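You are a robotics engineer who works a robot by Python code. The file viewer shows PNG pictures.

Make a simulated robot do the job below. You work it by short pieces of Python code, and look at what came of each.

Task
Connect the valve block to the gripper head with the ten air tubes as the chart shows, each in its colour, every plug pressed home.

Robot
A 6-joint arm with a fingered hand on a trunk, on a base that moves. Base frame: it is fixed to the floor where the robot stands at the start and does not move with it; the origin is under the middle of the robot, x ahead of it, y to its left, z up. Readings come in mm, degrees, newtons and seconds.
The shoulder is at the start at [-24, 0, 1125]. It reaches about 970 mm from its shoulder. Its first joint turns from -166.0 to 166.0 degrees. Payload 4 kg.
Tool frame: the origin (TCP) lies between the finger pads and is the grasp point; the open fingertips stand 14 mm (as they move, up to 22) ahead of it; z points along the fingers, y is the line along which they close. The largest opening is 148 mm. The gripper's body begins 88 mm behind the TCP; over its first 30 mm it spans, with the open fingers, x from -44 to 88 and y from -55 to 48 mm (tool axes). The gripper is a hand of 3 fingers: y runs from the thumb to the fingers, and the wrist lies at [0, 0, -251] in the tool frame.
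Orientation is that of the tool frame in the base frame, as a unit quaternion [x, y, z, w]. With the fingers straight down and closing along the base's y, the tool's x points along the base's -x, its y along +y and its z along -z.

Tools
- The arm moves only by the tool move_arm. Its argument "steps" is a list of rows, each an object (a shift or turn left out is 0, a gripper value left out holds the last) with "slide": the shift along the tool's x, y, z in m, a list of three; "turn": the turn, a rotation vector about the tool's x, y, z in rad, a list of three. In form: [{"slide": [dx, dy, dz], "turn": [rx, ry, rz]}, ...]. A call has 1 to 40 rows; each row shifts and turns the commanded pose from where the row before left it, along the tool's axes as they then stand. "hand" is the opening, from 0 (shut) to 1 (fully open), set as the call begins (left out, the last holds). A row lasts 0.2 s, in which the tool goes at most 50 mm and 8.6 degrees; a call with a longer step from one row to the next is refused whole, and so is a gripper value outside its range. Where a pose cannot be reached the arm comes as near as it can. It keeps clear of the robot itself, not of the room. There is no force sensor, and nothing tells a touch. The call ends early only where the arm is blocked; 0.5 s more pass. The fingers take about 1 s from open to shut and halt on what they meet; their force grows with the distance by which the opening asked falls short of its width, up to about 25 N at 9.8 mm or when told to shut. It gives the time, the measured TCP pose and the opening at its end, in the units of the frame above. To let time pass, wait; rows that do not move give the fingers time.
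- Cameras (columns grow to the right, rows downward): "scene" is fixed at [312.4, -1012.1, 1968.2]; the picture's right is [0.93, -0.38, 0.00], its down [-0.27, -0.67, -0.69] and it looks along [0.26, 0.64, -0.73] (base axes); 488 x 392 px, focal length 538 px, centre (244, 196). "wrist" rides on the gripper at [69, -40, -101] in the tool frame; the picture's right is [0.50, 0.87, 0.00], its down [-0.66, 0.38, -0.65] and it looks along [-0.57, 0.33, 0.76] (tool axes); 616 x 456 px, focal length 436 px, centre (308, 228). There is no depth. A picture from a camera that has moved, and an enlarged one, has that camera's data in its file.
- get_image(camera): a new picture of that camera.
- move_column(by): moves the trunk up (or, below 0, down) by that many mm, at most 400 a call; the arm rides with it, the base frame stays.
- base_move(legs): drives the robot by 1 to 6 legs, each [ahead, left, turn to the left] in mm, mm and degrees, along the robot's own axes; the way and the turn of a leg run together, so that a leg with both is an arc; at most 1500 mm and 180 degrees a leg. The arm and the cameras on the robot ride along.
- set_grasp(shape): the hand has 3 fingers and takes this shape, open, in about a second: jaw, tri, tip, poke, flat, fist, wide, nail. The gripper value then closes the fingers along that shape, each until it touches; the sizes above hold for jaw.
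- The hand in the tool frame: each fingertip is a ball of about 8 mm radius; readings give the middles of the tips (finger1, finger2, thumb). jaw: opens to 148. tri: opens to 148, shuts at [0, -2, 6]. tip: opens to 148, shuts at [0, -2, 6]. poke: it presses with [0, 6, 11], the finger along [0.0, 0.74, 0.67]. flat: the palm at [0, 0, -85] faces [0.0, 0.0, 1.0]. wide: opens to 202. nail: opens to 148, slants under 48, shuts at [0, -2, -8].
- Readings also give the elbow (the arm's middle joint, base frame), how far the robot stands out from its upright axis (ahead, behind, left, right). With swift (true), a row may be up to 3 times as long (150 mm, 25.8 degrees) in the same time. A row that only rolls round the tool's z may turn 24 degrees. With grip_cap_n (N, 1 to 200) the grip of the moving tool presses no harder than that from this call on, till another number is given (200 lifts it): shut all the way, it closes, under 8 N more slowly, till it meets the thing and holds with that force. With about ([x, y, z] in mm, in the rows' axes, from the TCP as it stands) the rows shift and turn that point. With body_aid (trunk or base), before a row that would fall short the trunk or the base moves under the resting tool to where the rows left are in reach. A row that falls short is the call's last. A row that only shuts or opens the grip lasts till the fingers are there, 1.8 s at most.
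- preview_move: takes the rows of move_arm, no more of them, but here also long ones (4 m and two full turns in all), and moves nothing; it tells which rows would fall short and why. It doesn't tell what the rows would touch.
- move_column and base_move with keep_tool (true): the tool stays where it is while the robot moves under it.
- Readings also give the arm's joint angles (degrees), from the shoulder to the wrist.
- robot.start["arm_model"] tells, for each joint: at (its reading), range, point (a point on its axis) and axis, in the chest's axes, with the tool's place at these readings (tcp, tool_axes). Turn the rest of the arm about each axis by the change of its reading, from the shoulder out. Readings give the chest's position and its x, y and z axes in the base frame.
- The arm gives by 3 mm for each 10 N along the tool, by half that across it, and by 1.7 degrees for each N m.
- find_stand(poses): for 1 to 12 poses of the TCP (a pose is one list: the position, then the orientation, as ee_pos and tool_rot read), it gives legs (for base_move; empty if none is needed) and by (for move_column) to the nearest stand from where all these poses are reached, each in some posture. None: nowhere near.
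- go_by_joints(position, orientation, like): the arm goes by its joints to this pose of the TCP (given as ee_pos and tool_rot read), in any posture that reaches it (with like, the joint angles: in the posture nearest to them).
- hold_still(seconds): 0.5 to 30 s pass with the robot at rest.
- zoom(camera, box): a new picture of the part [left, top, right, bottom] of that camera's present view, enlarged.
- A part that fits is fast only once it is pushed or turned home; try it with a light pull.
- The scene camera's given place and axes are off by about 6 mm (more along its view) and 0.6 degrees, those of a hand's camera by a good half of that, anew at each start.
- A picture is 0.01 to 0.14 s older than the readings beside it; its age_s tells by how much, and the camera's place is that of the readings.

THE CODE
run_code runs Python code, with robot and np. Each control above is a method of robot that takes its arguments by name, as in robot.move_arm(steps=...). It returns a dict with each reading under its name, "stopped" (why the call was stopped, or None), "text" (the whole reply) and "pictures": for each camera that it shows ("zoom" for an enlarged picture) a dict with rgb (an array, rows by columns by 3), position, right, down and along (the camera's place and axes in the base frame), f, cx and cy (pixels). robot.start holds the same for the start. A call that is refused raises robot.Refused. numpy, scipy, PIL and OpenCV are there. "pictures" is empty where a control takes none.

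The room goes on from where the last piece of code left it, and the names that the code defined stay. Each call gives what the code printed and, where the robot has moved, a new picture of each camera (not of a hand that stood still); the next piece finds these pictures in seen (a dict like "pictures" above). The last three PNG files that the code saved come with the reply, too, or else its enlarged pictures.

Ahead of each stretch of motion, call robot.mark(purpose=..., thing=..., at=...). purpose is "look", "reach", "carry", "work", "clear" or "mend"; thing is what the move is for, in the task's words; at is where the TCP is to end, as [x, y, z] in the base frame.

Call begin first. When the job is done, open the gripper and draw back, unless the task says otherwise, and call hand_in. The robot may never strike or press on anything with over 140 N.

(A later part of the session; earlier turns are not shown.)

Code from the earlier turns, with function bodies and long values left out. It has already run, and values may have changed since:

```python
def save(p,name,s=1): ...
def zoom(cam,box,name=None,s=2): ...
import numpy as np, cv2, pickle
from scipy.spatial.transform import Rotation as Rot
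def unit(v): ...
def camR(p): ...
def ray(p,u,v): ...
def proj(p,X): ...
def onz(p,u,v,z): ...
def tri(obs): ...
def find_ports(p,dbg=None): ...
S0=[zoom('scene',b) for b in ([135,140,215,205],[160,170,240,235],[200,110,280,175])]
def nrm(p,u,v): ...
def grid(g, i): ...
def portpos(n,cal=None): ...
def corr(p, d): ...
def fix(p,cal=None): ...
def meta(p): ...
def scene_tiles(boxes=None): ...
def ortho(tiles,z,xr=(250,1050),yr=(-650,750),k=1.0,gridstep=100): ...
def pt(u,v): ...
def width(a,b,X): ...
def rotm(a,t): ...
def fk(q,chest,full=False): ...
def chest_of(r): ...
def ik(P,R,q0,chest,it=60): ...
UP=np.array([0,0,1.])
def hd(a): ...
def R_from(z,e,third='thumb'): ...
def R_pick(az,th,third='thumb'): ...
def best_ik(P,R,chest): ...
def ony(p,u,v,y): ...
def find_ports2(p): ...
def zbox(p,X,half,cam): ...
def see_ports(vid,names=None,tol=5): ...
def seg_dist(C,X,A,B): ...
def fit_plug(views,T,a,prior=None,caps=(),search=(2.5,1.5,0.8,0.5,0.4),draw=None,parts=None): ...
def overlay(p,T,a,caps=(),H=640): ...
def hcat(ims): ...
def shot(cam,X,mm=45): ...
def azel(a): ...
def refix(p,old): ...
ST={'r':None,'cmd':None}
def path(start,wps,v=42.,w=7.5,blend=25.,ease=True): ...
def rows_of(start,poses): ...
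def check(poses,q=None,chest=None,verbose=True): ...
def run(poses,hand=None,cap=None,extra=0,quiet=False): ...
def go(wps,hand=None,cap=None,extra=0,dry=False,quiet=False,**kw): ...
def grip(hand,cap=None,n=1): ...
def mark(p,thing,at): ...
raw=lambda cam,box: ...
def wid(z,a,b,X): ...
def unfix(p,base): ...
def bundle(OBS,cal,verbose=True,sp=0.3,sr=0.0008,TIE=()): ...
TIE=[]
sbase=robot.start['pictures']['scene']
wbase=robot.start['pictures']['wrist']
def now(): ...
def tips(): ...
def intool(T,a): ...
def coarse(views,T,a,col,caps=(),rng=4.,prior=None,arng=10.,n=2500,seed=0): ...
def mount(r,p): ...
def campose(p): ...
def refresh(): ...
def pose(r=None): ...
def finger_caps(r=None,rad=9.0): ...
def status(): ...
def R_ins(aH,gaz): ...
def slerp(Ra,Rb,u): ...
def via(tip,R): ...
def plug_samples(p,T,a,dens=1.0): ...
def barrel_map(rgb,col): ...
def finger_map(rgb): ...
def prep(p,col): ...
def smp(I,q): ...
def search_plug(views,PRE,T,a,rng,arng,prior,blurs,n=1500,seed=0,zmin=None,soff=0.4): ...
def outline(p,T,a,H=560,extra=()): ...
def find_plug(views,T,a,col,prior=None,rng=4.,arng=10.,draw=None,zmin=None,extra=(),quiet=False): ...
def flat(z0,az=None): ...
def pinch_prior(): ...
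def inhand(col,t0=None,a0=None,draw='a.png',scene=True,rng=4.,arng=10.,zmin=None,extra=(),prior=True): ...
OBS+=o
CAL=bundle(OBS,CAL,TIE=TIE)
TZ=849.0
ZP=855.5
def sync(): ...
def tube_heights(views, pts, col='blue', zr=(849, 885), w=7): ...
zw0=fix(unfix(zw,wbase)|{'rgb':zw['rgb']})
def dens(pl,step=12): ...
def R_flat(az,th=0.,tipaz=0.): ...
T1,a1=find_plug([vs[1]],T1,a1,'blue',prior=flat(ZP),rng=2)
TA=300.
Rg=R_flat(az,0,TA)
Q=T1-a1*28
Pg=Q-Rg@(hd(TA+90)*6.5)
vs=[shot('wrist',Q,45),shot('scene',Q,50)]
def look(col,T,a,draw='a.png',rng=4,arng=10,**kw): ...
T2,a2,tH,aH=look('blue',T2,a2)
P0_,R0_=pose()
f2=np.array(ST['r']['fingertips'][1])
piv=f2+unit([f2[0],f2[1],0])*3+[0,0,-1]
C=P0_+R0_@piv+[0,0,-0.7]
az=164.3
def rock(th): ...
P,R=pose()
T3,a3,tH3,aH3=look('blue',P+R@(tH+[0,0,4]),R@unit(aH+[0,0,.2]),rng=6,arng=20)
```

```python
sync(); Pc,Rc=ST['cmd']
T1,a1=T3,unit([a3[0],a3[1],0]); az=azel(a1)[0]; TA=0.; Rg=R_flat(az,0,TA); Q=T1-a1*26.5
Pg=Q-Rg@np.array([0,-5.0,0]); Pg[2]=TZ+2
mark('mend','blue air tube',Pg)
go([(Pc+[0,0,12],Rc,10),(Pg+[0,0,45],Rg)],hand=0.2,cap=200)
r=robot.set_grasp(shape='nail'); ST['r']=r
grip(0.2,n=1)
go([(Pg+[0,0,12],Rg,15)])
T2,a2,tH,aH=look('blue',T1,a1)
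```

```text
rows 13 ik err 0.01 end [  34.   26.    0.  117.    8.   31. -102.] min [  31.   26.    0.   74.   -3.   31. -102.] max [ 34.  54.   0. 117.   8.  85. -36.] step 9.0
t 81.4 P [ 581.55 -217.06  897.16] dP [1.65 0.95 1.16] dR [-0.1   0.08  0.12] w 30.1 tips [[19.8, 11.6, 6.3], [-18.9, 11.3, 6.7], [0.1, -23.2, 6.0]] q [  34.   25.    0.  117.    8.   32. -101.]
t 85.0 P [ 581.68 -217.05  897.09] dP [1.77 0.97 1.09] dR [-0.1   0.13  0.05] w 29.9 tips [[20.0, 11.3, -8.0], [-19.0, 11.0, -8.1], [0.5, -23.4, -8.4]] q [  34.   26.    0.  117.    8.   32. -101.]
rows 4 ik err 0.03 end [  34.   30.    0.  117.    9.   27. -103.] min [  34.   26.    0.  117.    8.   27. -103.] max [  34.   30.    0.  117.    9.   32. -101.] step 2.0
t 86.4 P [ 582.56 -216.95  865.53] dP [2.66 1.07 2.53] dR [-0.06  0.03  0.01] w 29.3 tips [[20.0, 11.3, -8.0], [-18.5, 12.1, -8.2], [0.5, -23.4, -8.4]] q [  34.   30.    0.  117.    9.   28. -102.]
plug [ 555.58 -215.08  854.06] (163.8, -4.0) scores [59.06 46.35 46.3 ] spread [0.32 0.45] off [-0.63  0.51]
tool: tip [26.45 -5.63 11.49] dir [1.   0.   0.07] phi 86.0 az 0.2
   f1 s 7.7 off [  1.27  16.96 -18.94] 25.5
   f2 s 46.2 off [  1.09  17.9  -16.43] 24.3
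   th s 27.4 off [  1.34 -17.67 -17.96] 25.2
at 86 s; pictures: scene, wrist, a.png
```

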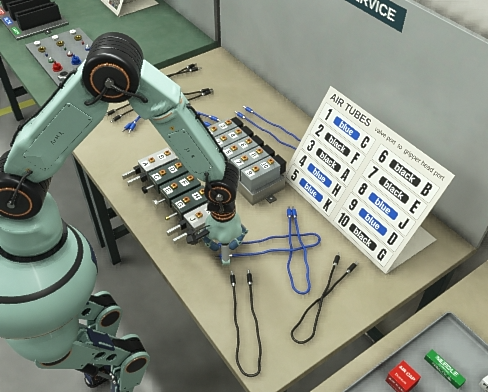

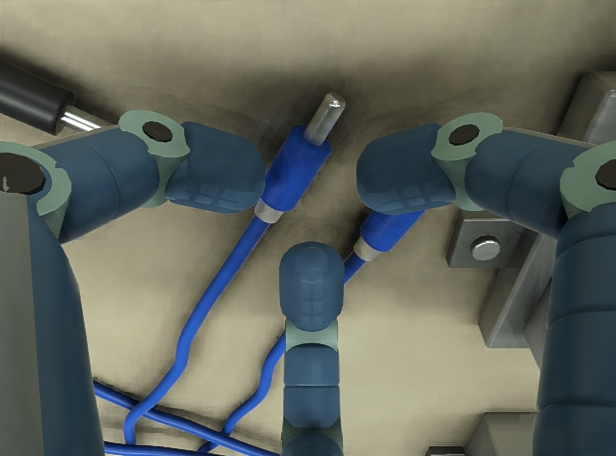

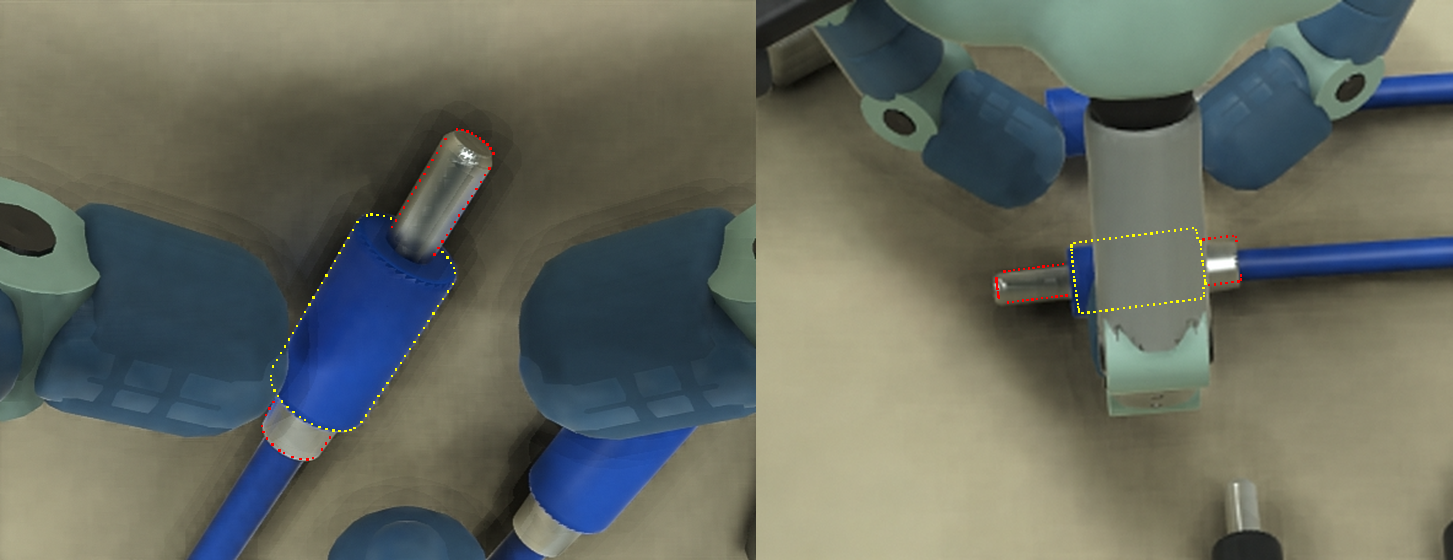

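```python
Pc,Rc=ST['cmd']
go([(Pc+[0,0,-17.5],Rc,8)]); print(tips())
grip(0.0,cap=5,n=1); print(tips())
T2,a2,tH,aH=look('blue',T2,unit([a2[0],a2[1],0]))
```

```text
rows 4 ik err 0.07 end [  34.   32.    0.  117.   10.   25. -104.] min [  34.   30.    0.  117.    9.   25. -104.] max [  34.   32.    0.  117.   10.   28. -102.] step 1.0
t 87.6 P [ 580.64 -217.96  848.4 ] dP [0.74 0.06 2.9 ] dR [-0.18  0.03  0.07] w 29.9 tips [[19.0, 10.7, -8.3], [-18.5, 12.1, -8.2], [0.5, -23.4, -8.4]] q [  34.   32.    0.  117.   10.   26. -103.]
[[ 565.31 -202.43  856.66]
 [ 601.75 -211.37  856.56]
 [ 573.74 -240.3   856.87]]
t 88.3 P [ 580.85 -218.29  848.3 ] dP [ 0.95 -0.27  2.8 ] dR [-0.19  0.02  0.08] w 19.4 tips [[14.9, 8.0, -7.7], [-14.2, 9.3, -8.0], [0.4, -16.9, -8.0]] q [  34.   32.    0.  117.   10.   26. -103.]
[[ 568.72 -206.48  855.97]
 [ 597.06 -213.21  856.28]
 [ 575.83 -234.4   856.36]]
plug [ 554.86 -214.71  854.41] (164.6, -2.1) scores [45.71 45.67 45.54] spread [0.11 0.02] off [-0.03 -0.24]
tool: tip [25.98 -3.71 -6.11] dir [ 1.   -0.01  0.04] phi 87.9 az -0.5
   f1 s 11.2 off [ 0.14 11.62 -1.19] 11.7
   f2 s 40.3 off [ 0.12 12.68 -0.44] 12.7
   th s 25.5 off [ -0.08 -13.4   -0.97] 13.4
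at 88 s; pictures: scene, wrist, a.png
```

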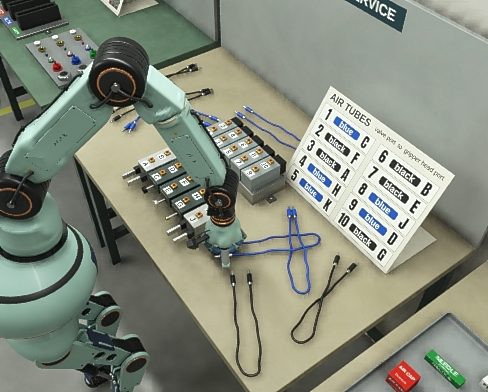

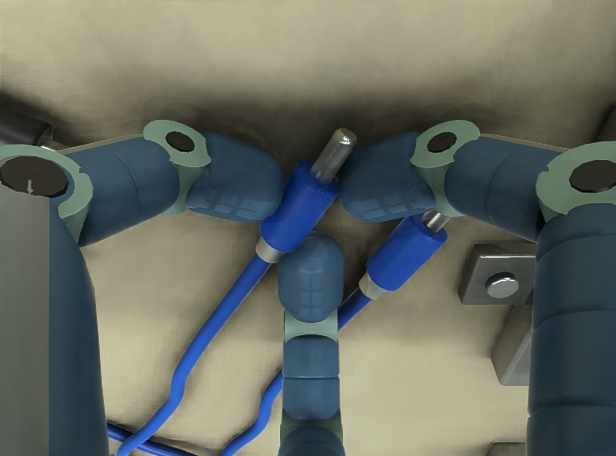

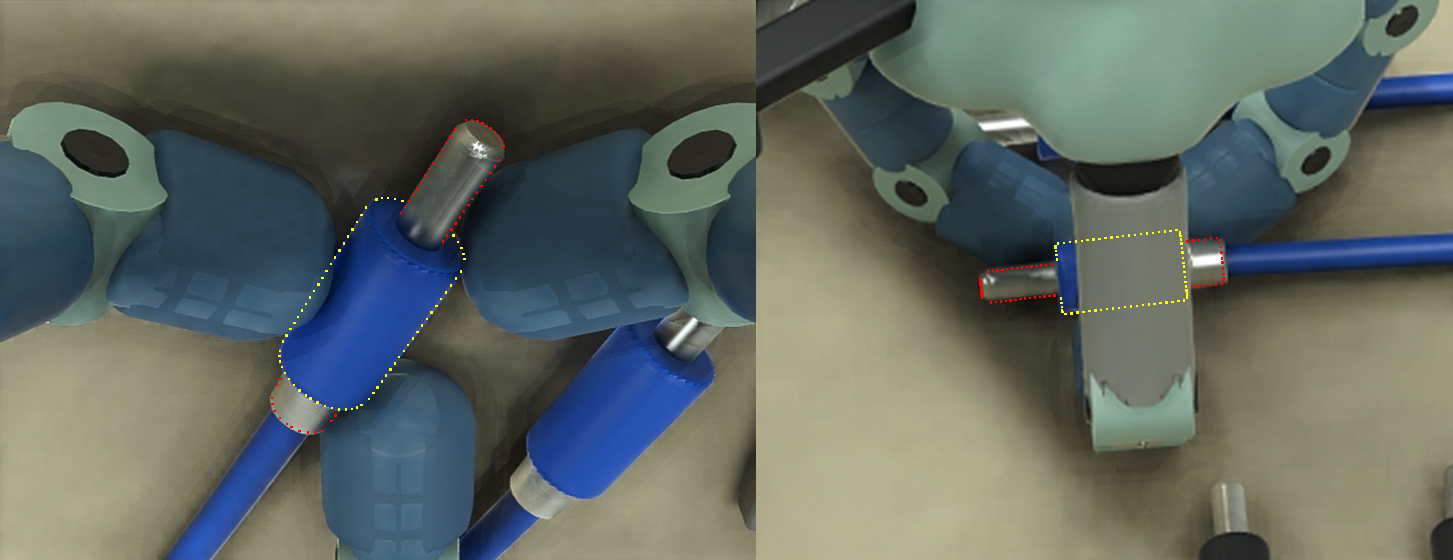

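```python
Pc,Rc=ST['cmd']
mark('carry','blue air tube',portpos('K')+[0,0,25])
go([(Pc+[0,0,45],Rc,8)])
P,R=pose()
T2,a2,tH,aH=look('blue',P+R@tH,R@aH)
zoom('scene',[200,190,340,300],'b.png',1.6);
```

```text
rows 8 ik err 0.06 end [  34.   26.    0.  117.    8.   30. -102.] min [  34.   26.    0.  117.    8.   25. -103.] max [  34.   32.    0.  117.   10.   30. -102.] step 1.0
t 90.2 P [ 582.01 -217.74  891.08] dP [2.11 0.27 0.58] dR [-0.04  0.01 -0.01] w 16.6 tips [[12.2, 7.1, -8.7], [-12.3, 8.0, -8.7], [0.4, -16.9, -8.0]] q [  34.   26.    0.  117.    8.   31. -102.]
plug [ 554.89 -216.32  894.91] (168.6, -4.3) scores [16.97 16.68 15.44] spread [0.52 0.39] off [-1.01  0.28]
tool: tip [26.47 -6.12 -3.83] dir [ 0.99 -0.08  0.08] phi 85.7 az -4.6
   f1 s 15.6 off [ 1.24 11.98 -3.69] 12.6
   f2 s 40.0 off [ 1.02 10.92 -1.85] 11.1
   th s 25.4 off [ -0.86 -12.8   -2.26] 13.0
at 90 s; pictures: scene, wrist, a.png, b.png
```

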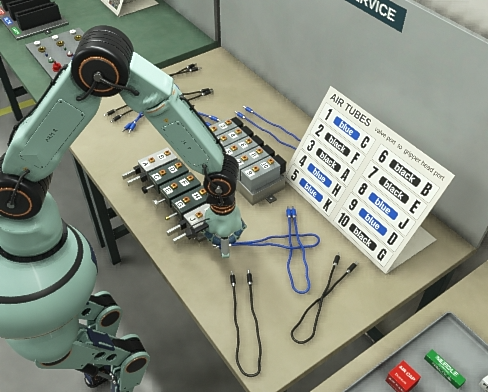

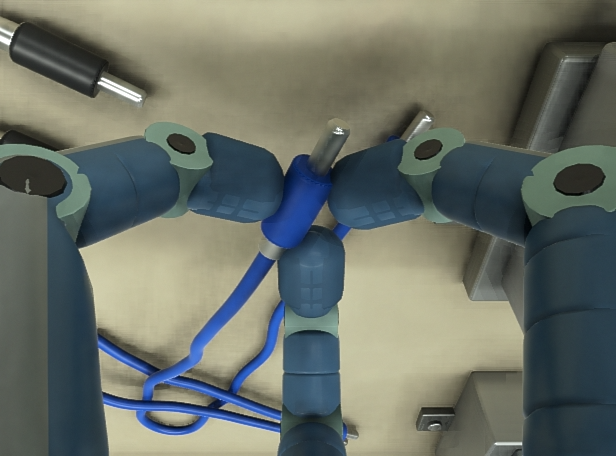

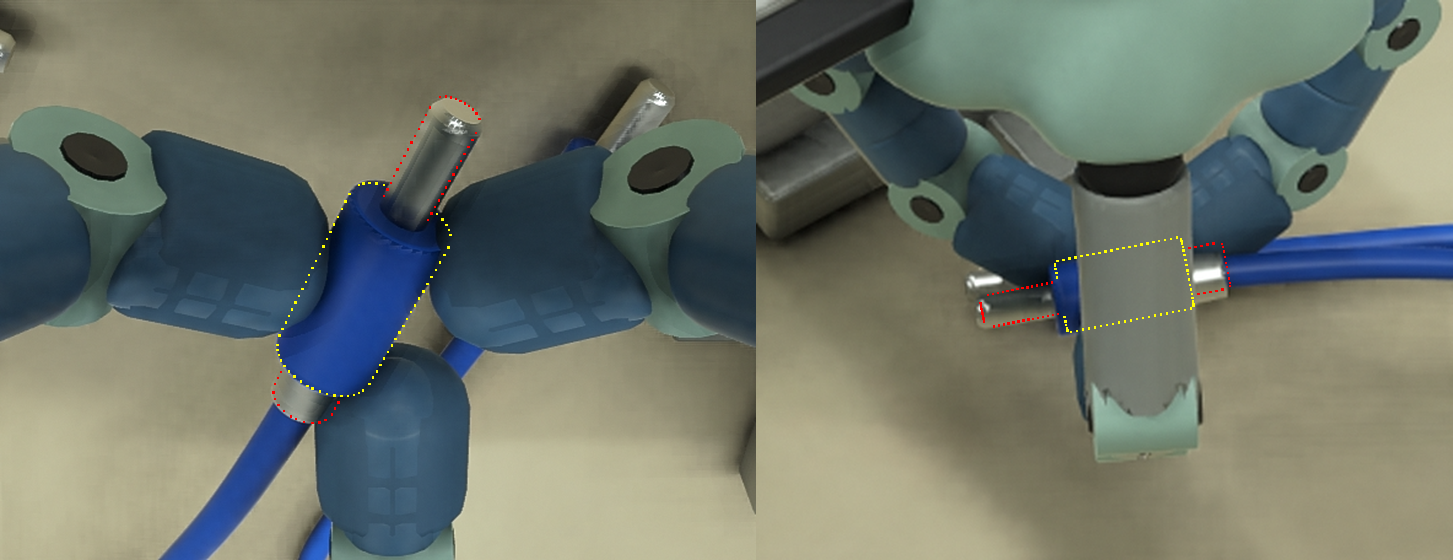

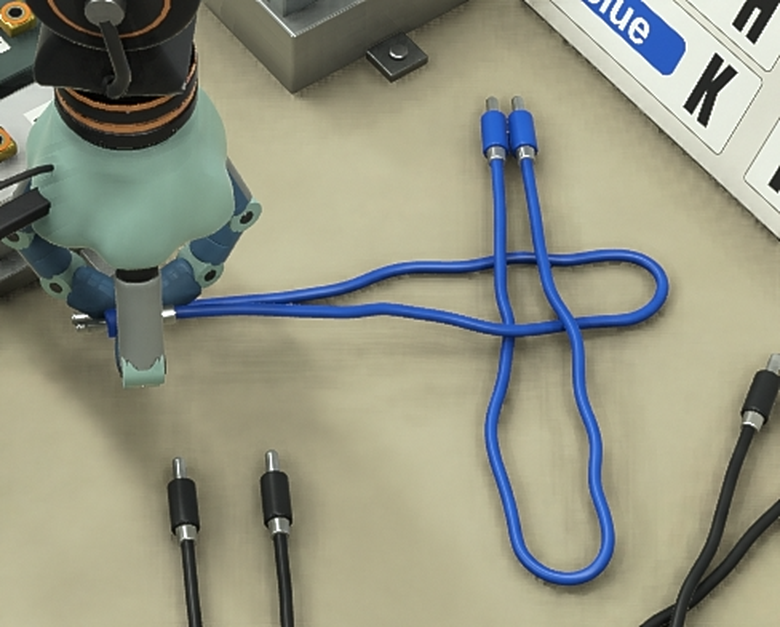

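```python
def crop(p,X,mm,H=600):
    d=np.linalg.norm(X-p['position']); c=proj(p,X); hw=mm*p['f']/d; k=H/(2*hw)
    M=np.array([[k,0,-(c[0]-hw-.5)*k-.5],[0,k,-(c[1]-hw-.5)*k-.5]]); q=dict(p)
    q['rgb']=cv2.warpAffine(p['rgb'],M,(H,H),flags=cv2.INTER_CUBIC); q['f']=p['f']*k; q['cx']=(p['cx']-c[0]+hw)*k; q['cy']=(p['cy']-c[1]+hw)*k; return q
Xj=np.array([495,-125,880.])
ja=crop(zw0,Xj,60); 
S0f=fix(unfix(S0[1],sbase)|{'rgb':S0[1]['rgb']})
jb=shot('scene',Xj,70)
hcat([ja,crop(jb,Xj,55)]).save('a.png'); jb2=crop(jb,Xj,55)
Xk=np.array([440,130,880.]); ka=crop(fix(wbase),Xk,70); kb=crop(shot('scene',Xk,80),Xk,60); hcat([ka,kb]).save('b.png')
```

```text
at 90 s; pictures: a.png, b.png
```

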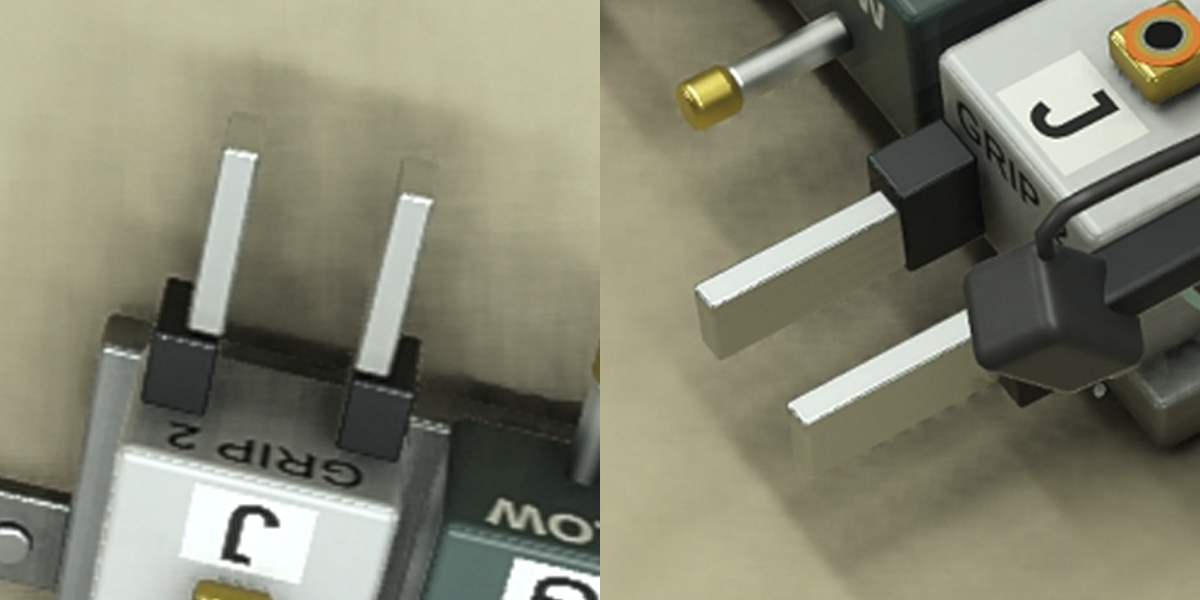

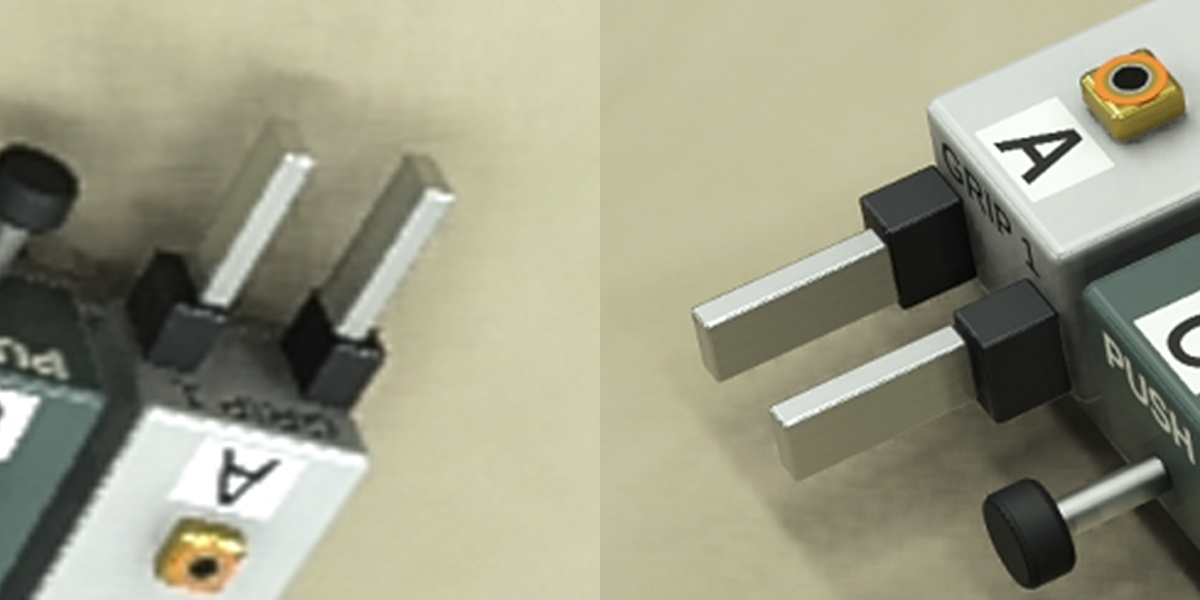

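```python
def hloc(X):
    g=CAL['H']; c,s_=np.cos(g[3]),np.sin(g[3]); d=np.array(X)-[g[0],g[1],0]; return np.array([c*d[0]+s_*d[1],-s_*d[0]+c*d[1],d[2]-TZ])
def hglob(u,v,w):
    g=CAL['H']; c,s_=np.cos(g[3]),np.sin(g[3]); return np.array([g[0]+c*u-s_*v,g[1]+s_*u+c*v,TZ+w])
for nm,pa,pb,A,B in [('R outer top corner',(224,150),(803,424),ja,jb2),('R inner top corner',(402,195),(711,307),ja,jb2),('R inner bottom',(403,160),(722,359),ja,jb2),('R inner root',(360,372),(895,209),ja,jb2),('module top corner',(398,510),(945,58),ja,jb2),
   ('L outer top near',(425,190),(706,326),ka,kb),('L outer bottom',(408,155),(720,381),ka,kb),('L inner top',(286,156),(786,425),ka,kb),('L inner bottom',(272,120),(799,479),ka,kb)]:
    X,e=tri([(A,*pa),(B,pb[0]-600,pb[1])]); print(nm,X,hloc(X),np.round(e[0],2))
```

```text
R outer top corner [ 469.38 -151.37  887.03] [-115.78 -147.81   38.03] 0.14
R inner top corner [ 461.9  -118.79  886.18] [-115.5  -114.37   37.18] 0.07
R inner bottom [ 462.33 -119.4   871.87] [-115.22 -115.07   22.87] 0.16
R inner root [ 499.7  -109.3   886.58] [ -76.53 -113.91   37.58] 0.27
module top corner [515.77 -91.91 902.23] [ -56.85 -100.73   53.23] 0.37
L outer top near [402.03 127.8  888.16] [-116.52  139.37   39.16] 0.57
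L outer bottom [402.76 129.96 871.47] [-115.31  141.31   22.47] 0.04
L inner top [410.25  97.26 886.84] [-115.6   107.76   37.84] 0.32
L inner bottom [410.8   99.12 870.4 ] [-114.64  109.44   21.4 ] 0.0
at 90 s; pictures: none, as the robot has not moved
```

```python
sync(); P,R=pose(); HY=np.degrees(CAL['H'][3])
Rn=R_flat(HY+90,0,0.); tH=np.array([26.4,-5.5,-5.5])
tipd=hglob(-110,-174,6.5)
mark('mend','blue air tube',tipd-Rn@tH)
go([via(tipd+[20,-15,25],slerp(R,Rn,.75))+(20,),via(tipd+[0,0,12],Rn)+(12,)],w=6)
P,R=pose()
T2,a2,tH,aH=look('blue',P+R@tH,R@np.array([1,0,0.]))
```

```text
rows 12 ik err 0.07 end [ 36.  23.   0. 134.  15.  17. -51.] min [  34.   23.    0.  117.    8.   17. -102.] max [ 36.  26.   0. 134.  15.  31. -51.] step 5.0
t 93.3 P [ 493.13 -200.64  864.93] dP [ 0.57 -0.73  2.93] dR [-0.02  0.21 -0.09] w 16.9 tips [[12.8, 7.2, -8.4], [-12.3, 8.0, -8.7], [-0.1, -16.7, -9.4]] q [ 36.  23.   0. 134.  14.  18. -50.]
plug [ 478.99 -176.38  870.94] (111.9, -1.0) scores [56.91 56.87 56.73] spread [0.15 0.04] off [-1.21  0.56]
tool: tip [26.86 -8.18 -5.97] dir [ 0.99 -0.15  0.02] phi 88.9 az -8.6
   f1 s 16.2 off [ 2.   12.96 -2.12] 13.3
   f2 s 41.2 off [ 1.55 10.04 -1.95] 10.3
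   th s 25.5 off [ -1.8  -12.31  -2.95] 12.8
at 93 s; pictures: scene, wrist, a.png
```

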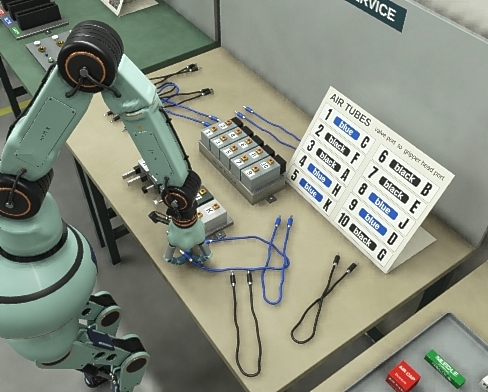

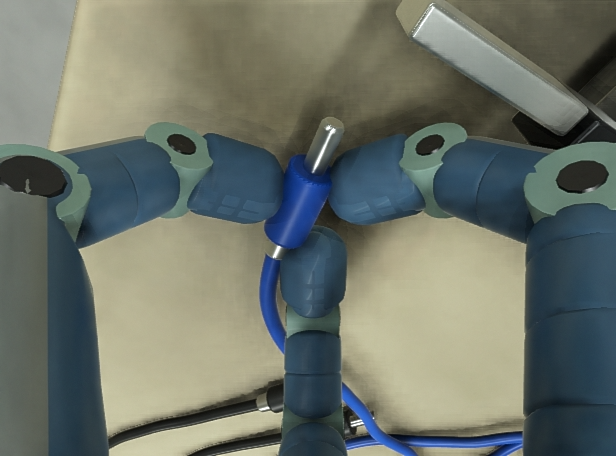

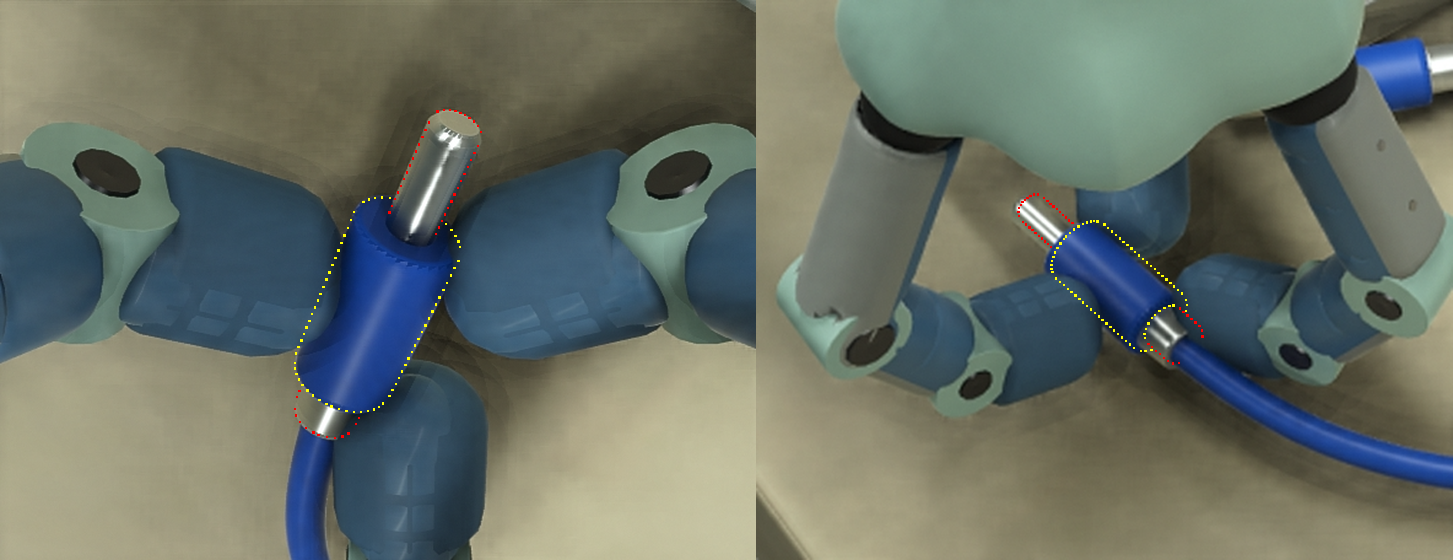

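```python
Pc,Rc=ST['cmd']
go([(Pc+[0,0,-14],Rc,10)])
grip(0.22,cap=200,n=1)
go([(Pc+[0,0,8],Rc,12)])
P,R=pose()
T1,a1,_,_=look('blue',np.array([T2[0],T2[1],ZP]),hd(125),rng=10,arng=25,prior=flat(ZP))
```

```text
rows 2 ik err 0.0 end [ 36.  26.   0. 134.  18.  15. -53.] min [ 36.  23.   0. 134.  14.  15. -53.] max [ 36.  26.   0. 134.  18.  18. -50.] step 2.0
t 94.1 P [ 493.17 -199.06  856.26] dP [0.61 0.85 8.26] dR [ 1.62 -0.68  0.38] w 16.5 tips [[11.3, 5.5, -8.9], [-12.4, 8.5, -8.5], [0.7, -17.0, -7.6]] q [ 37.  24.   0. 134.  21.  17. -58.]
t 96.6 P [ 489.13 -205.97  854.8 ] dP [-3.43 -6.05  6.8 ] dR [ 1.96 -1.21 -1.69] w 32.0 tips [[18.7, 7.5, -10.0], [-24.1, 12.8, -6.9], [-0.3, -24.5, -8.2]] q [ 38.  25.   0. 134.  25.  17. -60.]
rows 4 ik err 0.02 end [ 36.  22.   0. 134.  14.  19. -48.] min [ 36.  22.   0. 134.  14.  16. -60.] max [ 38.  25.   0. 134.  25.  19. -48.] step 9.0
t 99.0 P [ 494.55 -199.16  871.03] dP [1.99 0.75 1.03] dR [0.09 0.19 0.1 ] w 34.7 tips [[22.2, 11.0, -10.6], [-18.6, 11.9, -9.9], [0.0, -22.5, -8.4]] q [ 36.  21.   0. 134.  15.  19. -51.]
plug [ 497.2  -175.69  855.29] (142.6, 0.3) scores [ -5.5   -5.52 -46.03] spread [ 0.02 15.63] off [0.26 0.41]
tool: tip [22.17  8.11 15.77] dir [ 0.78 -0.63 -0.  ] phi 90.1 az -39.1
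   f1 s 1.7 off [  1.38   1.8  -26.37] 26.5
   f2 s 34.0 off [-14.39 -17.63 -25.75] 34.4
   th s -2.1 off [-23.83 -29.26 -24.17] 44.8
at 99 s; pictures: scene, wrist, a.png
```

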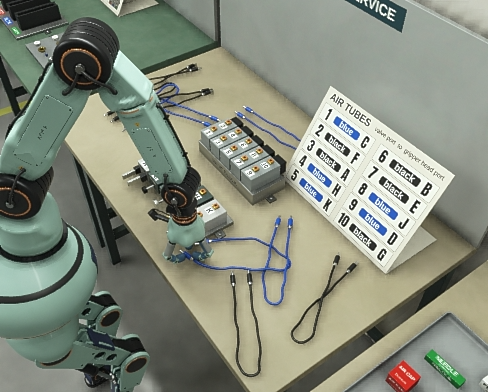

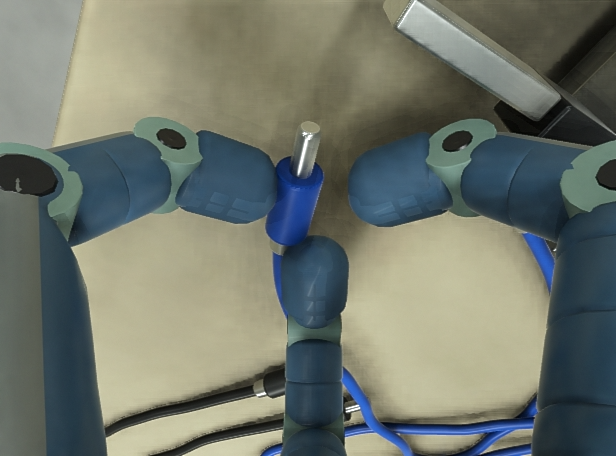

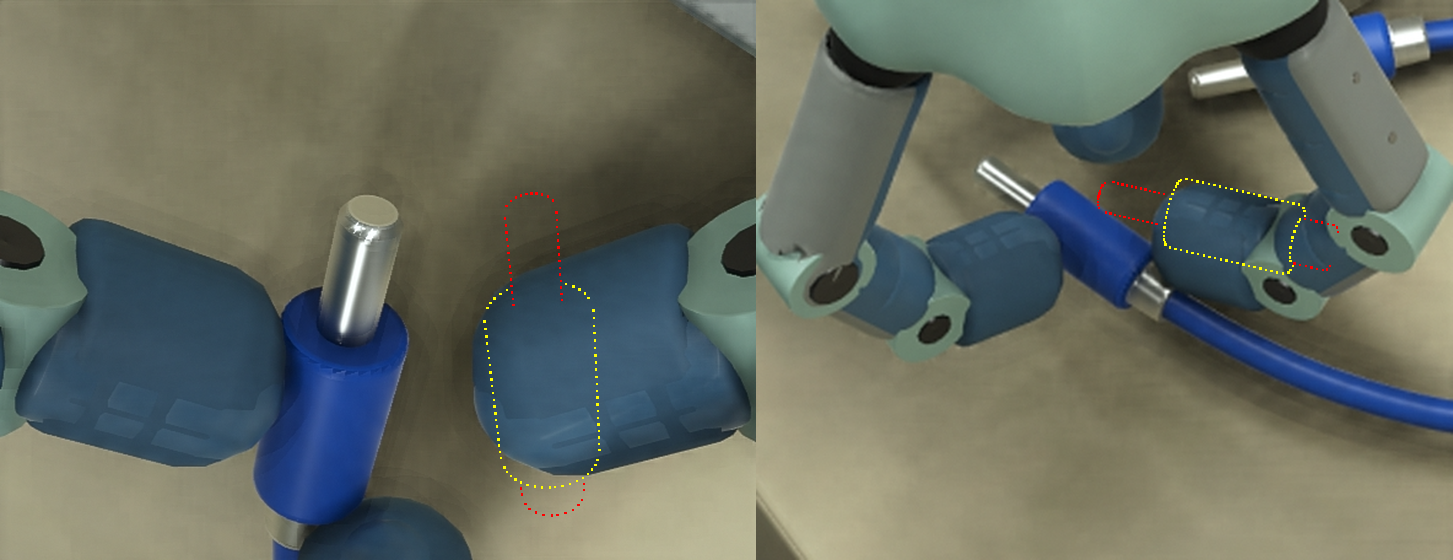

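```python
P,R=pose()
T1,a1,_,_=look('blue',P+R@np.array([25,-12,-5.]),R@hd(-18),rng=8,arng=20)
zoom('scene',[150,190,310,320],'b.png',1.6);
```

```text
plug [ 476.23 -179.12  879.27] (121.6, 7.6) scores [44.31 44.19 43.99] spread [0.11 0.05] off [-1.37  0.56]
tool: tip [ 23.79 -13.15  -8.14] dir [ 0.94 -0.31 -0.13] phi 97.4 az -18.1
   f1 s 8.6 off [ 6.54 21.49 -3.57] 22.7
   f2 s 47.4 off [ 2.33 10.43 -7.88] 13.3
   th s 19.5 off [ -5.4  -15.36  -2.77] 16.5
at 99 s; pictures: a.png, b.png
```

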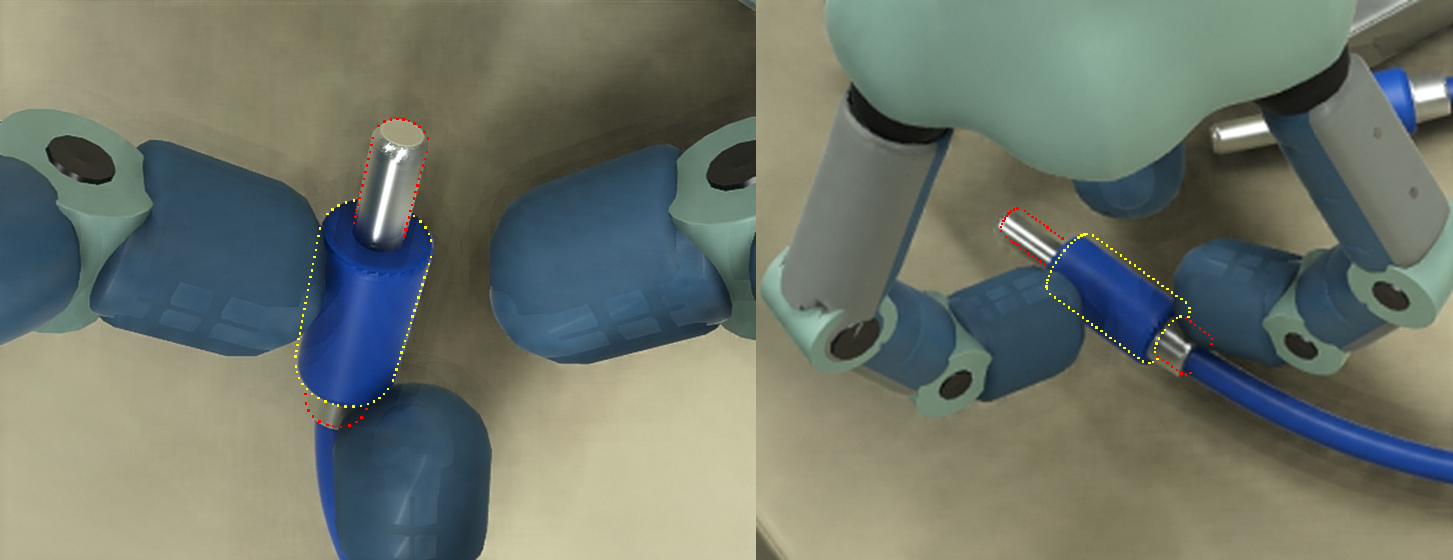

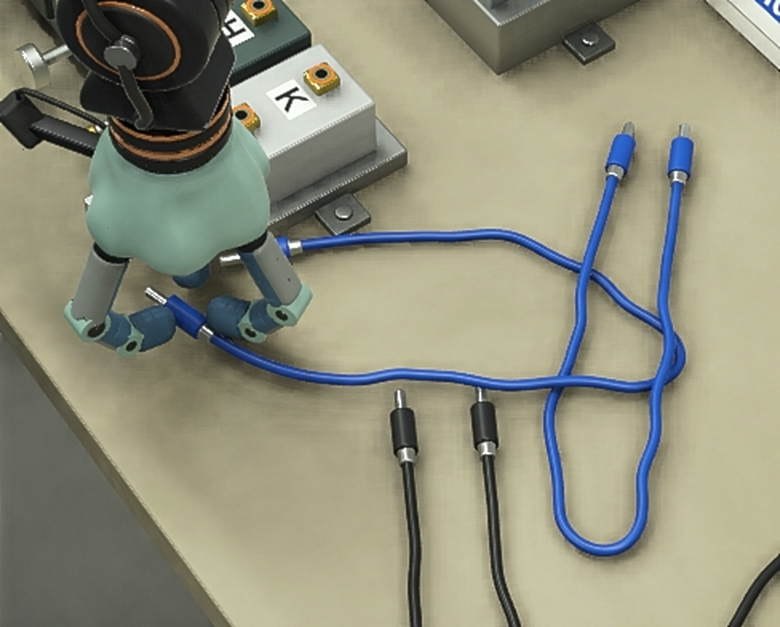

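```python
sync(); Pc,Rc=ST['cmd']
Rn=Rot.from_euler('z',12,degrees=True).as_matrix()@Rc
go([(Pc+[0,-22,-14],Rn,12)])
grip(0.36,cap=200,n=1)
go([(Pc+[0,-22,6],Rn,12)],extra=1)
zoom('scene',[150,190,310,320],'b.png',1.6);
```

```text
rows 4 ik err 0.07 end [ 40.  25.   0. 132.  16.  18. -66.] min [ 36.  21.   0. 132.  14.  18. -66.] max [ 40.  25.   0. 134.  16.  19. -51.] step 6.0
t 100.6 P [ 492.15 -221.24  859.97] dP [-2.4  -0.08  2.94] dR [0.39 0.05 0.08] w 32.8 tips [[19.2, 10.1, -10.6], [-21.5, 12.2, -7.8], [0.0, -24.1, -8.1]] q [ 40.  25.   0. 132.  16.  19. -67.]
t 101.8 P [ 492.35 -222.99  856.52] dP [-2.19 -1.83 -0.51] dR [-0.04  0.13 -0.  ] w 54.6 tips [[32.7, 19.2, -5.3], [-29.1, 17.1, -5.0], [-0.1, -34.5, -4.7]] q [ 39.  25.   0. 132.  15.  18. -66.]
rows 4 ik err 0.01 end [ 40.  22.   0. 132.  14.  21. -64.] min [ 39.  22.   0. 132.  14.  18. -66.] max [ 40.  25.   0. 132.  16.  21. -64.] step 1.0
t 103.2 P [ 491.56 -222.81  878.39] dP [-2.99 -1.65  1.36] dR [-0.08  0.09  0.04] w 53.9 tips [[30.0, 16.7, -4.7], [-29.4, 16.9, -4.6], [0.0, -34.7, -4.5]] q [ 40.  22.   0. 132.  13.  21. -64.]
at 103 s; pictures: scene, wrist, b.png
```

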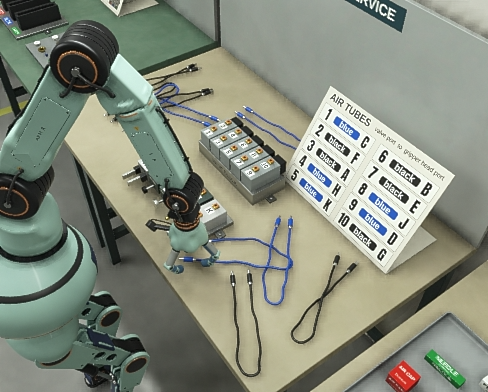

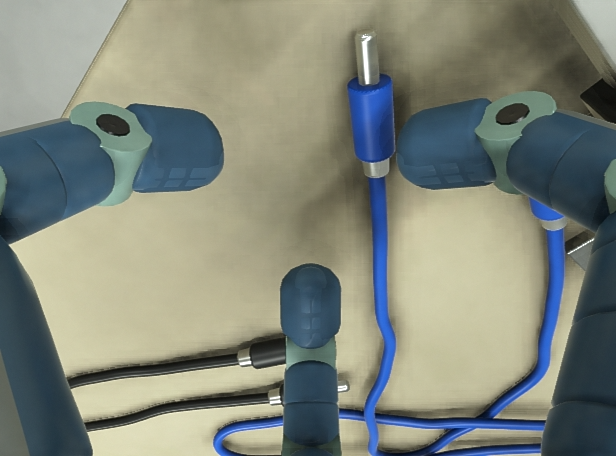

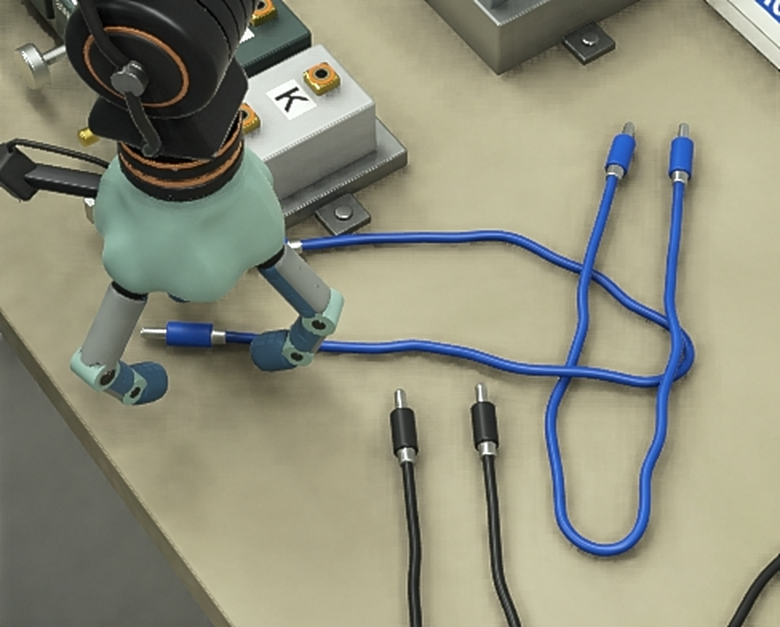

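```python
pw=fix(robot.get_image(camera='wrist')['pictures']['wrist']); P,R=pose()
def jt(u,v,az_):
    d=R.T@ray(pw,u,v); o=R.T@(pw['position']-P); n=hd(az_+90); n=n*np.sign(n@o)
    t=(10-n@o)/(n@d); X=o+d*t; return np.array([X@hd(az_),X[2]]).round(1)
for nm,L in [('nail34',[(512,114,30),(112,125,270)]),('nail23',[(462,133,30),(160,133,270),(607,175,30),(15,175,270)]),('nail15',[(430,148,30),(182,143,270),(582,178,30),(33,176,270)]),
  ('jaw23',[(436,130,30),(203,150,270),(545,183,30),(68,182,270)]),('jaw13',[(397,150,30),(242,167,270),(501,197,30),(118,194,270)])]:
    print(nm,[jt(*l) for l in L])
T1,a1,_,_=look('blue',onz(pw,365,33,ZP),unit(onz(pw,365,33,ZP)-onz(pw,376,175,ZP)),prior=flat(ZP))
print(hloc(T1))
```

```text
nail34 [array([ 53.9, -19.3]), array([ 52.1, -20.9])]
nail23 [array([ 43.8, -17.9]), array([ 43.3, -16.3]), array([ 59.3, -45.4]), array([ 59.4, -44.3])]
nail15 [array([ 36.6, -17.9]), array([ 38.3, -16.4]), array([ 56.3, -44. ]), array([ 57.3, -43. ])]
jaw23 [array([ 39.3, -12.3]), array([ 33.5, -15.4]), array([ 51.4, -41.9]), array([ 52.6, -41.4])]
jaw13 [array([ 29.7, -12.9]), array([ 23.9, -15.2]), array([ 44.4, -41. ]), array([ 44.9, -39.6])]
plug [ 468.07 -187.85  856.05] (155.3, -0.2) scores [51.24 51.18 51.04] spread [0.25 0.08] off [-1.44  0.58]
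tool: tip [41.64 -6.   22.44] dir [ 0.77 -0.64  0.01] phi 89.6 az -39.8
   f1 s 23.7 off [  6.55   7.57 -26.98] 28.8
   f2 s 69.4 off [-17.67 -21.52 -26.55] 38.5
   th s 13.8 off [-31.01 -37.55 -26.85] 55.6
[-125.52 -182.98    7.05]
at 103 s; pictures: a.png
```

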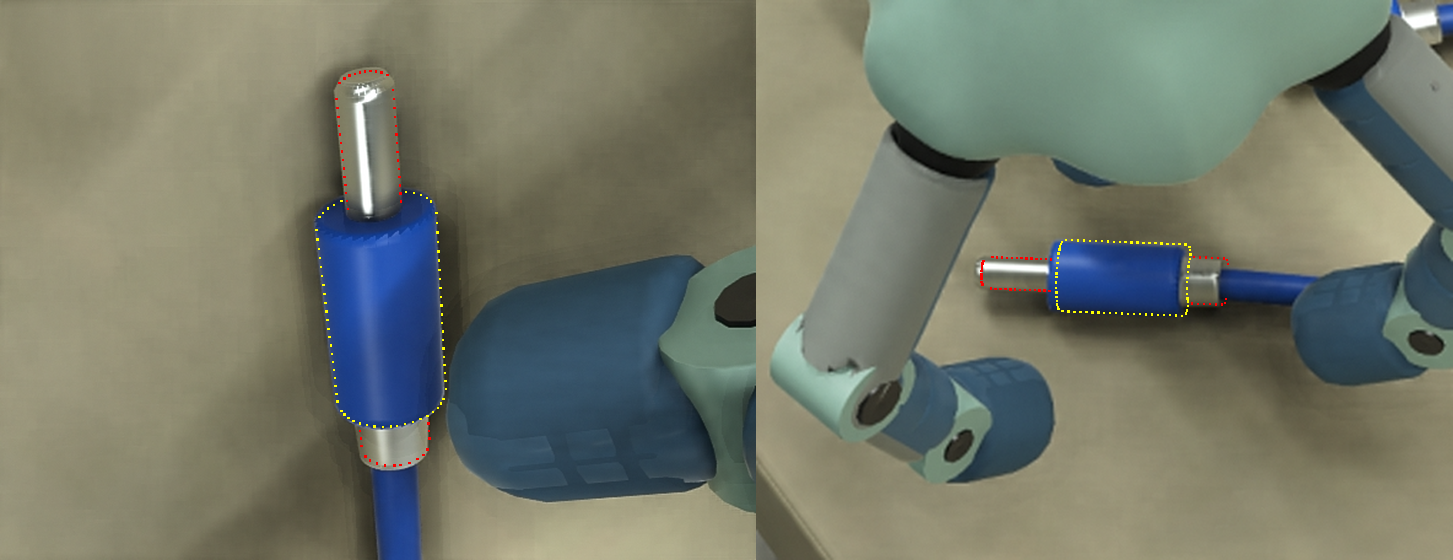

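```python
lib14=r'''
def hloc(X,g=None):
    g=CAL['H'] if g is None else g; c,s_=np.cos(g[3]),np.sin(g[3]); d=np.array(X,float)-[g[0],g[1],TZ]
    return np.stack([c*d[...,0]+s_*d[...,1],-s_*d[...,0]+c*d[...,1],d[...,2]],-1)
def hglob(u,v,w):
    g=CAL['H']; c,s_=np.cos(g[3]),np.sin(g[3]); return np.array([g[0]+c*u-s_*v,g[1]+s_*u+c*v,TZ+w])
def hand_balls(shape,r):
    out=[]; rs=np.broadcast_to(r,3)
    for nm,az_,r in zip(('f1','f2','th'),(30,150,270),rs):
        pts=[(r+2,-8,10),(r+21.5,-17,11),(52+.3*r,-44,12),(32,-92,14)] if shape=='nail' else [(r+2.5,5.5,10),(r+13.5,-14,11),(35+.75*r,-41,12),(30,-92,14)]
        for k,(A,B) in enumerate(zip(pts[:-1],pts[1:])):
            for t in np.linspace(0,1,5)[:-1 if k<2 else None]:
                q=np.array(A)*(1-t)+np.array(B)*t; out.append((nm+str(k),hd(az_)*q[0]+UP*q[1],q[2]))
    out+=[('palm',np.array([0,0,-125.]),50),('cam',np.array([80,-46,-113.]),21),('wrist',np.array([0,0,-185.]),45),('wrist',np.array([0,0,-251.]),68)]
    return out
BOXES=[('H','mod',(-58,58),(-156,156),(0,57)),('H','plate',(-62,62),(-168,168),(0,11)),('H','tabR',(-12,12),(-190,-165),(0,7)),('H','tabL',(-12,12),(165,190),(0,7)),('H','knobs',(-100,-57),(-70,76),(18,42))]
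for _s in(1,-1):
    for _v in(112,144): BOXES+=[('H','bar',(-116,-76),(_s*_v-2.5,_s*_v+2.5),(22,38)),('H','carrier',(-76,-57),(_s*(_v+(3 if _v>128 else -3))-6,_s*(_v+(3 if _v>128 else -3))+6),(17,43))]
BOXES+=[('V','valve',(-54,82),(-128,128),(0,94)),('V','vbase',(-60,62),(-142,142),(0,44)),('V','vtab',(-12,12),(-164,164),(0,7))]
DONE=[]
def clearance(poses,shape,r,skip=(),top=3):
    B=hand_balls(shape,r); C=np.array([b[1] for b in B]); rad=np.array([b[2] for b in B]); res={}
    for i,(P,R) in enumerate([p[:2] for p in poses]):
        X=P+C@R.T; L={k:hloc(X,CAL[k]) for k in 'HV'}; D=[]
        for k,nm,u,v,w in BOXES:
            lo=np.array([u[0],v[0],w[0]]);hi=np.array([u[1],v[1],w[1]]); D.append((nm,np.linalg.norm(np.maximum(np.maximum(lo-L[k],L[k]-hi),0),axis=1)-rad))
        for n in DONE:
            if n in skip: continue
            q=portpos(n); Y=X-q; Y[:,2]=Y[:,2]-np.clip(Y[:,2],0,31); D.append(('plug'+n,np.linalg.norm(Y,axis=1)-6.5-rad))
        # chart: leaning board
        Y=X-CH0; a_,b_,c_=Y@CHU,Y@CHV,Y@CHN; D.append(('chart',np.sqrt(np.maximum(np.maximum(-a_,a_-CHW),0)**2+np.maximum(np.maximum(-b_,b_-CHH),0)**2+c_**2)-rad))
        for nm,d in D:
            j=np.argmin(d)
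            if nm not in res or d[j]<res[nm][0]: res[nm]=(round(float(d[j]),1),B[j][0],i)
    o=sorted(res.items(),key=lambda t:t[1][0])[:top]; return o
VID=[4]
def add_tie(T,a,col,ports=True):
    vid='w%02d'%VID[0]; VID[0]+=1; X=T-a*24
    zw_=robot.zoom(camera='wrist',box=zbox(fix(ST['w']),X,min(45*436/np.linalg.norm(X-ST['w']['position']),300),'wrist'))['pictures']['zoom']
    zs_=robot.zoom(camera='scene',box=zbox(fix(robot.start['pictures']['scene']),X,25,'scene'))['pictures']['zoom']
    for v,z_ in((vid,zw_),('S',zs_)):
        t,b=find_plug([fix(z_)],T,a,col,rng=2,arng=2,quiet=True,prior=lambda t,aa:[np.tensordot(fix(z_)['along'],t,1)/.5-fix(z_)['along']@T/.5]+list((aa.T-a).T/.02))
        TIE.append((v,'p'+vid,meta(z_),*proj(fix(z_),t-b*24)))
    if ports: OBS.extend(see_ports(vid))
'''
open('lib14.py','w').write(lib14); exec(lib14)
# chart corners from the first wrist and scene pictures
w0f=fix(wbase); s0f=fix(sbase)
A=onz(s0f,290,178,TZ); Bc=onz(s0f,386,275,TZ); print(A,Bc)
n_=unit(np.cross(Bc-A,UP)); 
def top_of(uv,base):
    d=ray(s0f,*uv); e=unit(Bc-A); o=s0f['position']; return o+d*((base-o)@e)/(d@e)
At=top_of((331,86),A); Bt=top_of((455,175),Bc); print(At,Bt)
CH0=A; CHU=unit(Bc-A); CHW=np.linalg.norm(Bc-A); CHV=unit((At-A+Bt-Bc)/2); CHH=np.linalg.norm((At-A+Bt-Bc)/2); CHN=np.cross(CHU,CHV); print(CHW,CHH,CHV)
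add_tie(T1,a1,'blue'); CAL=bundle(OBS,CAL,TIE=TIE,sp=.5)
```

```text
[860.71 -22.82 849.  ] [ 936.61 -424.65  849.  ]
[ 970.02   -2.17 1132.26] [1066.45 -400.13 1131.45]
408.93579154711904 307.9188275958994 [0.39 0.07 0.92]
rms mm 0.068 max 0.29
W [-0.28  0.    0.37] [-0.5   2.76  1.19]
S [-0.29 -0.11 -0.27] [ 0.71 -1.9  -2.61]
H [547.63  19.36 914.33] 13.48 [64.01 51.99]
V [742.18  66.03 950.22] 13.48 [52.   51.99]
sd W [0.05 0.09 0.1 ] [0.42 0.53 0.61] H [0.52 0.33 0.72] V [0.62 0.63 0.77]
w04 [ 0.01 -0.01 -0.  ] [-0.49 -0.41 -0.03]
w1 [-0.01 -0.02 -0.01] [ 0.25  0.19 -0.  ]
w2 [-0.01  0.01 -0.  ] [ 0.21  0.15 -0.42]
w3 [ 0.02  0.01 -0.02] [ 0.03 -0.06  0.37]
{'B1a': array([ 575.7, -234. ,  856. ]), 'B1b': array([ 594.7, -193.3,  855.8]), 'K1a': array([ 577.3, -287.2,  855.5]), 'K1b': array([ 616.1, -298.6,  855.8]), 'pw04': array([ 488.6, -198.1,  856.6])}
at 103 s; pictures: 371_zoom.png, 372_zoom.png
```

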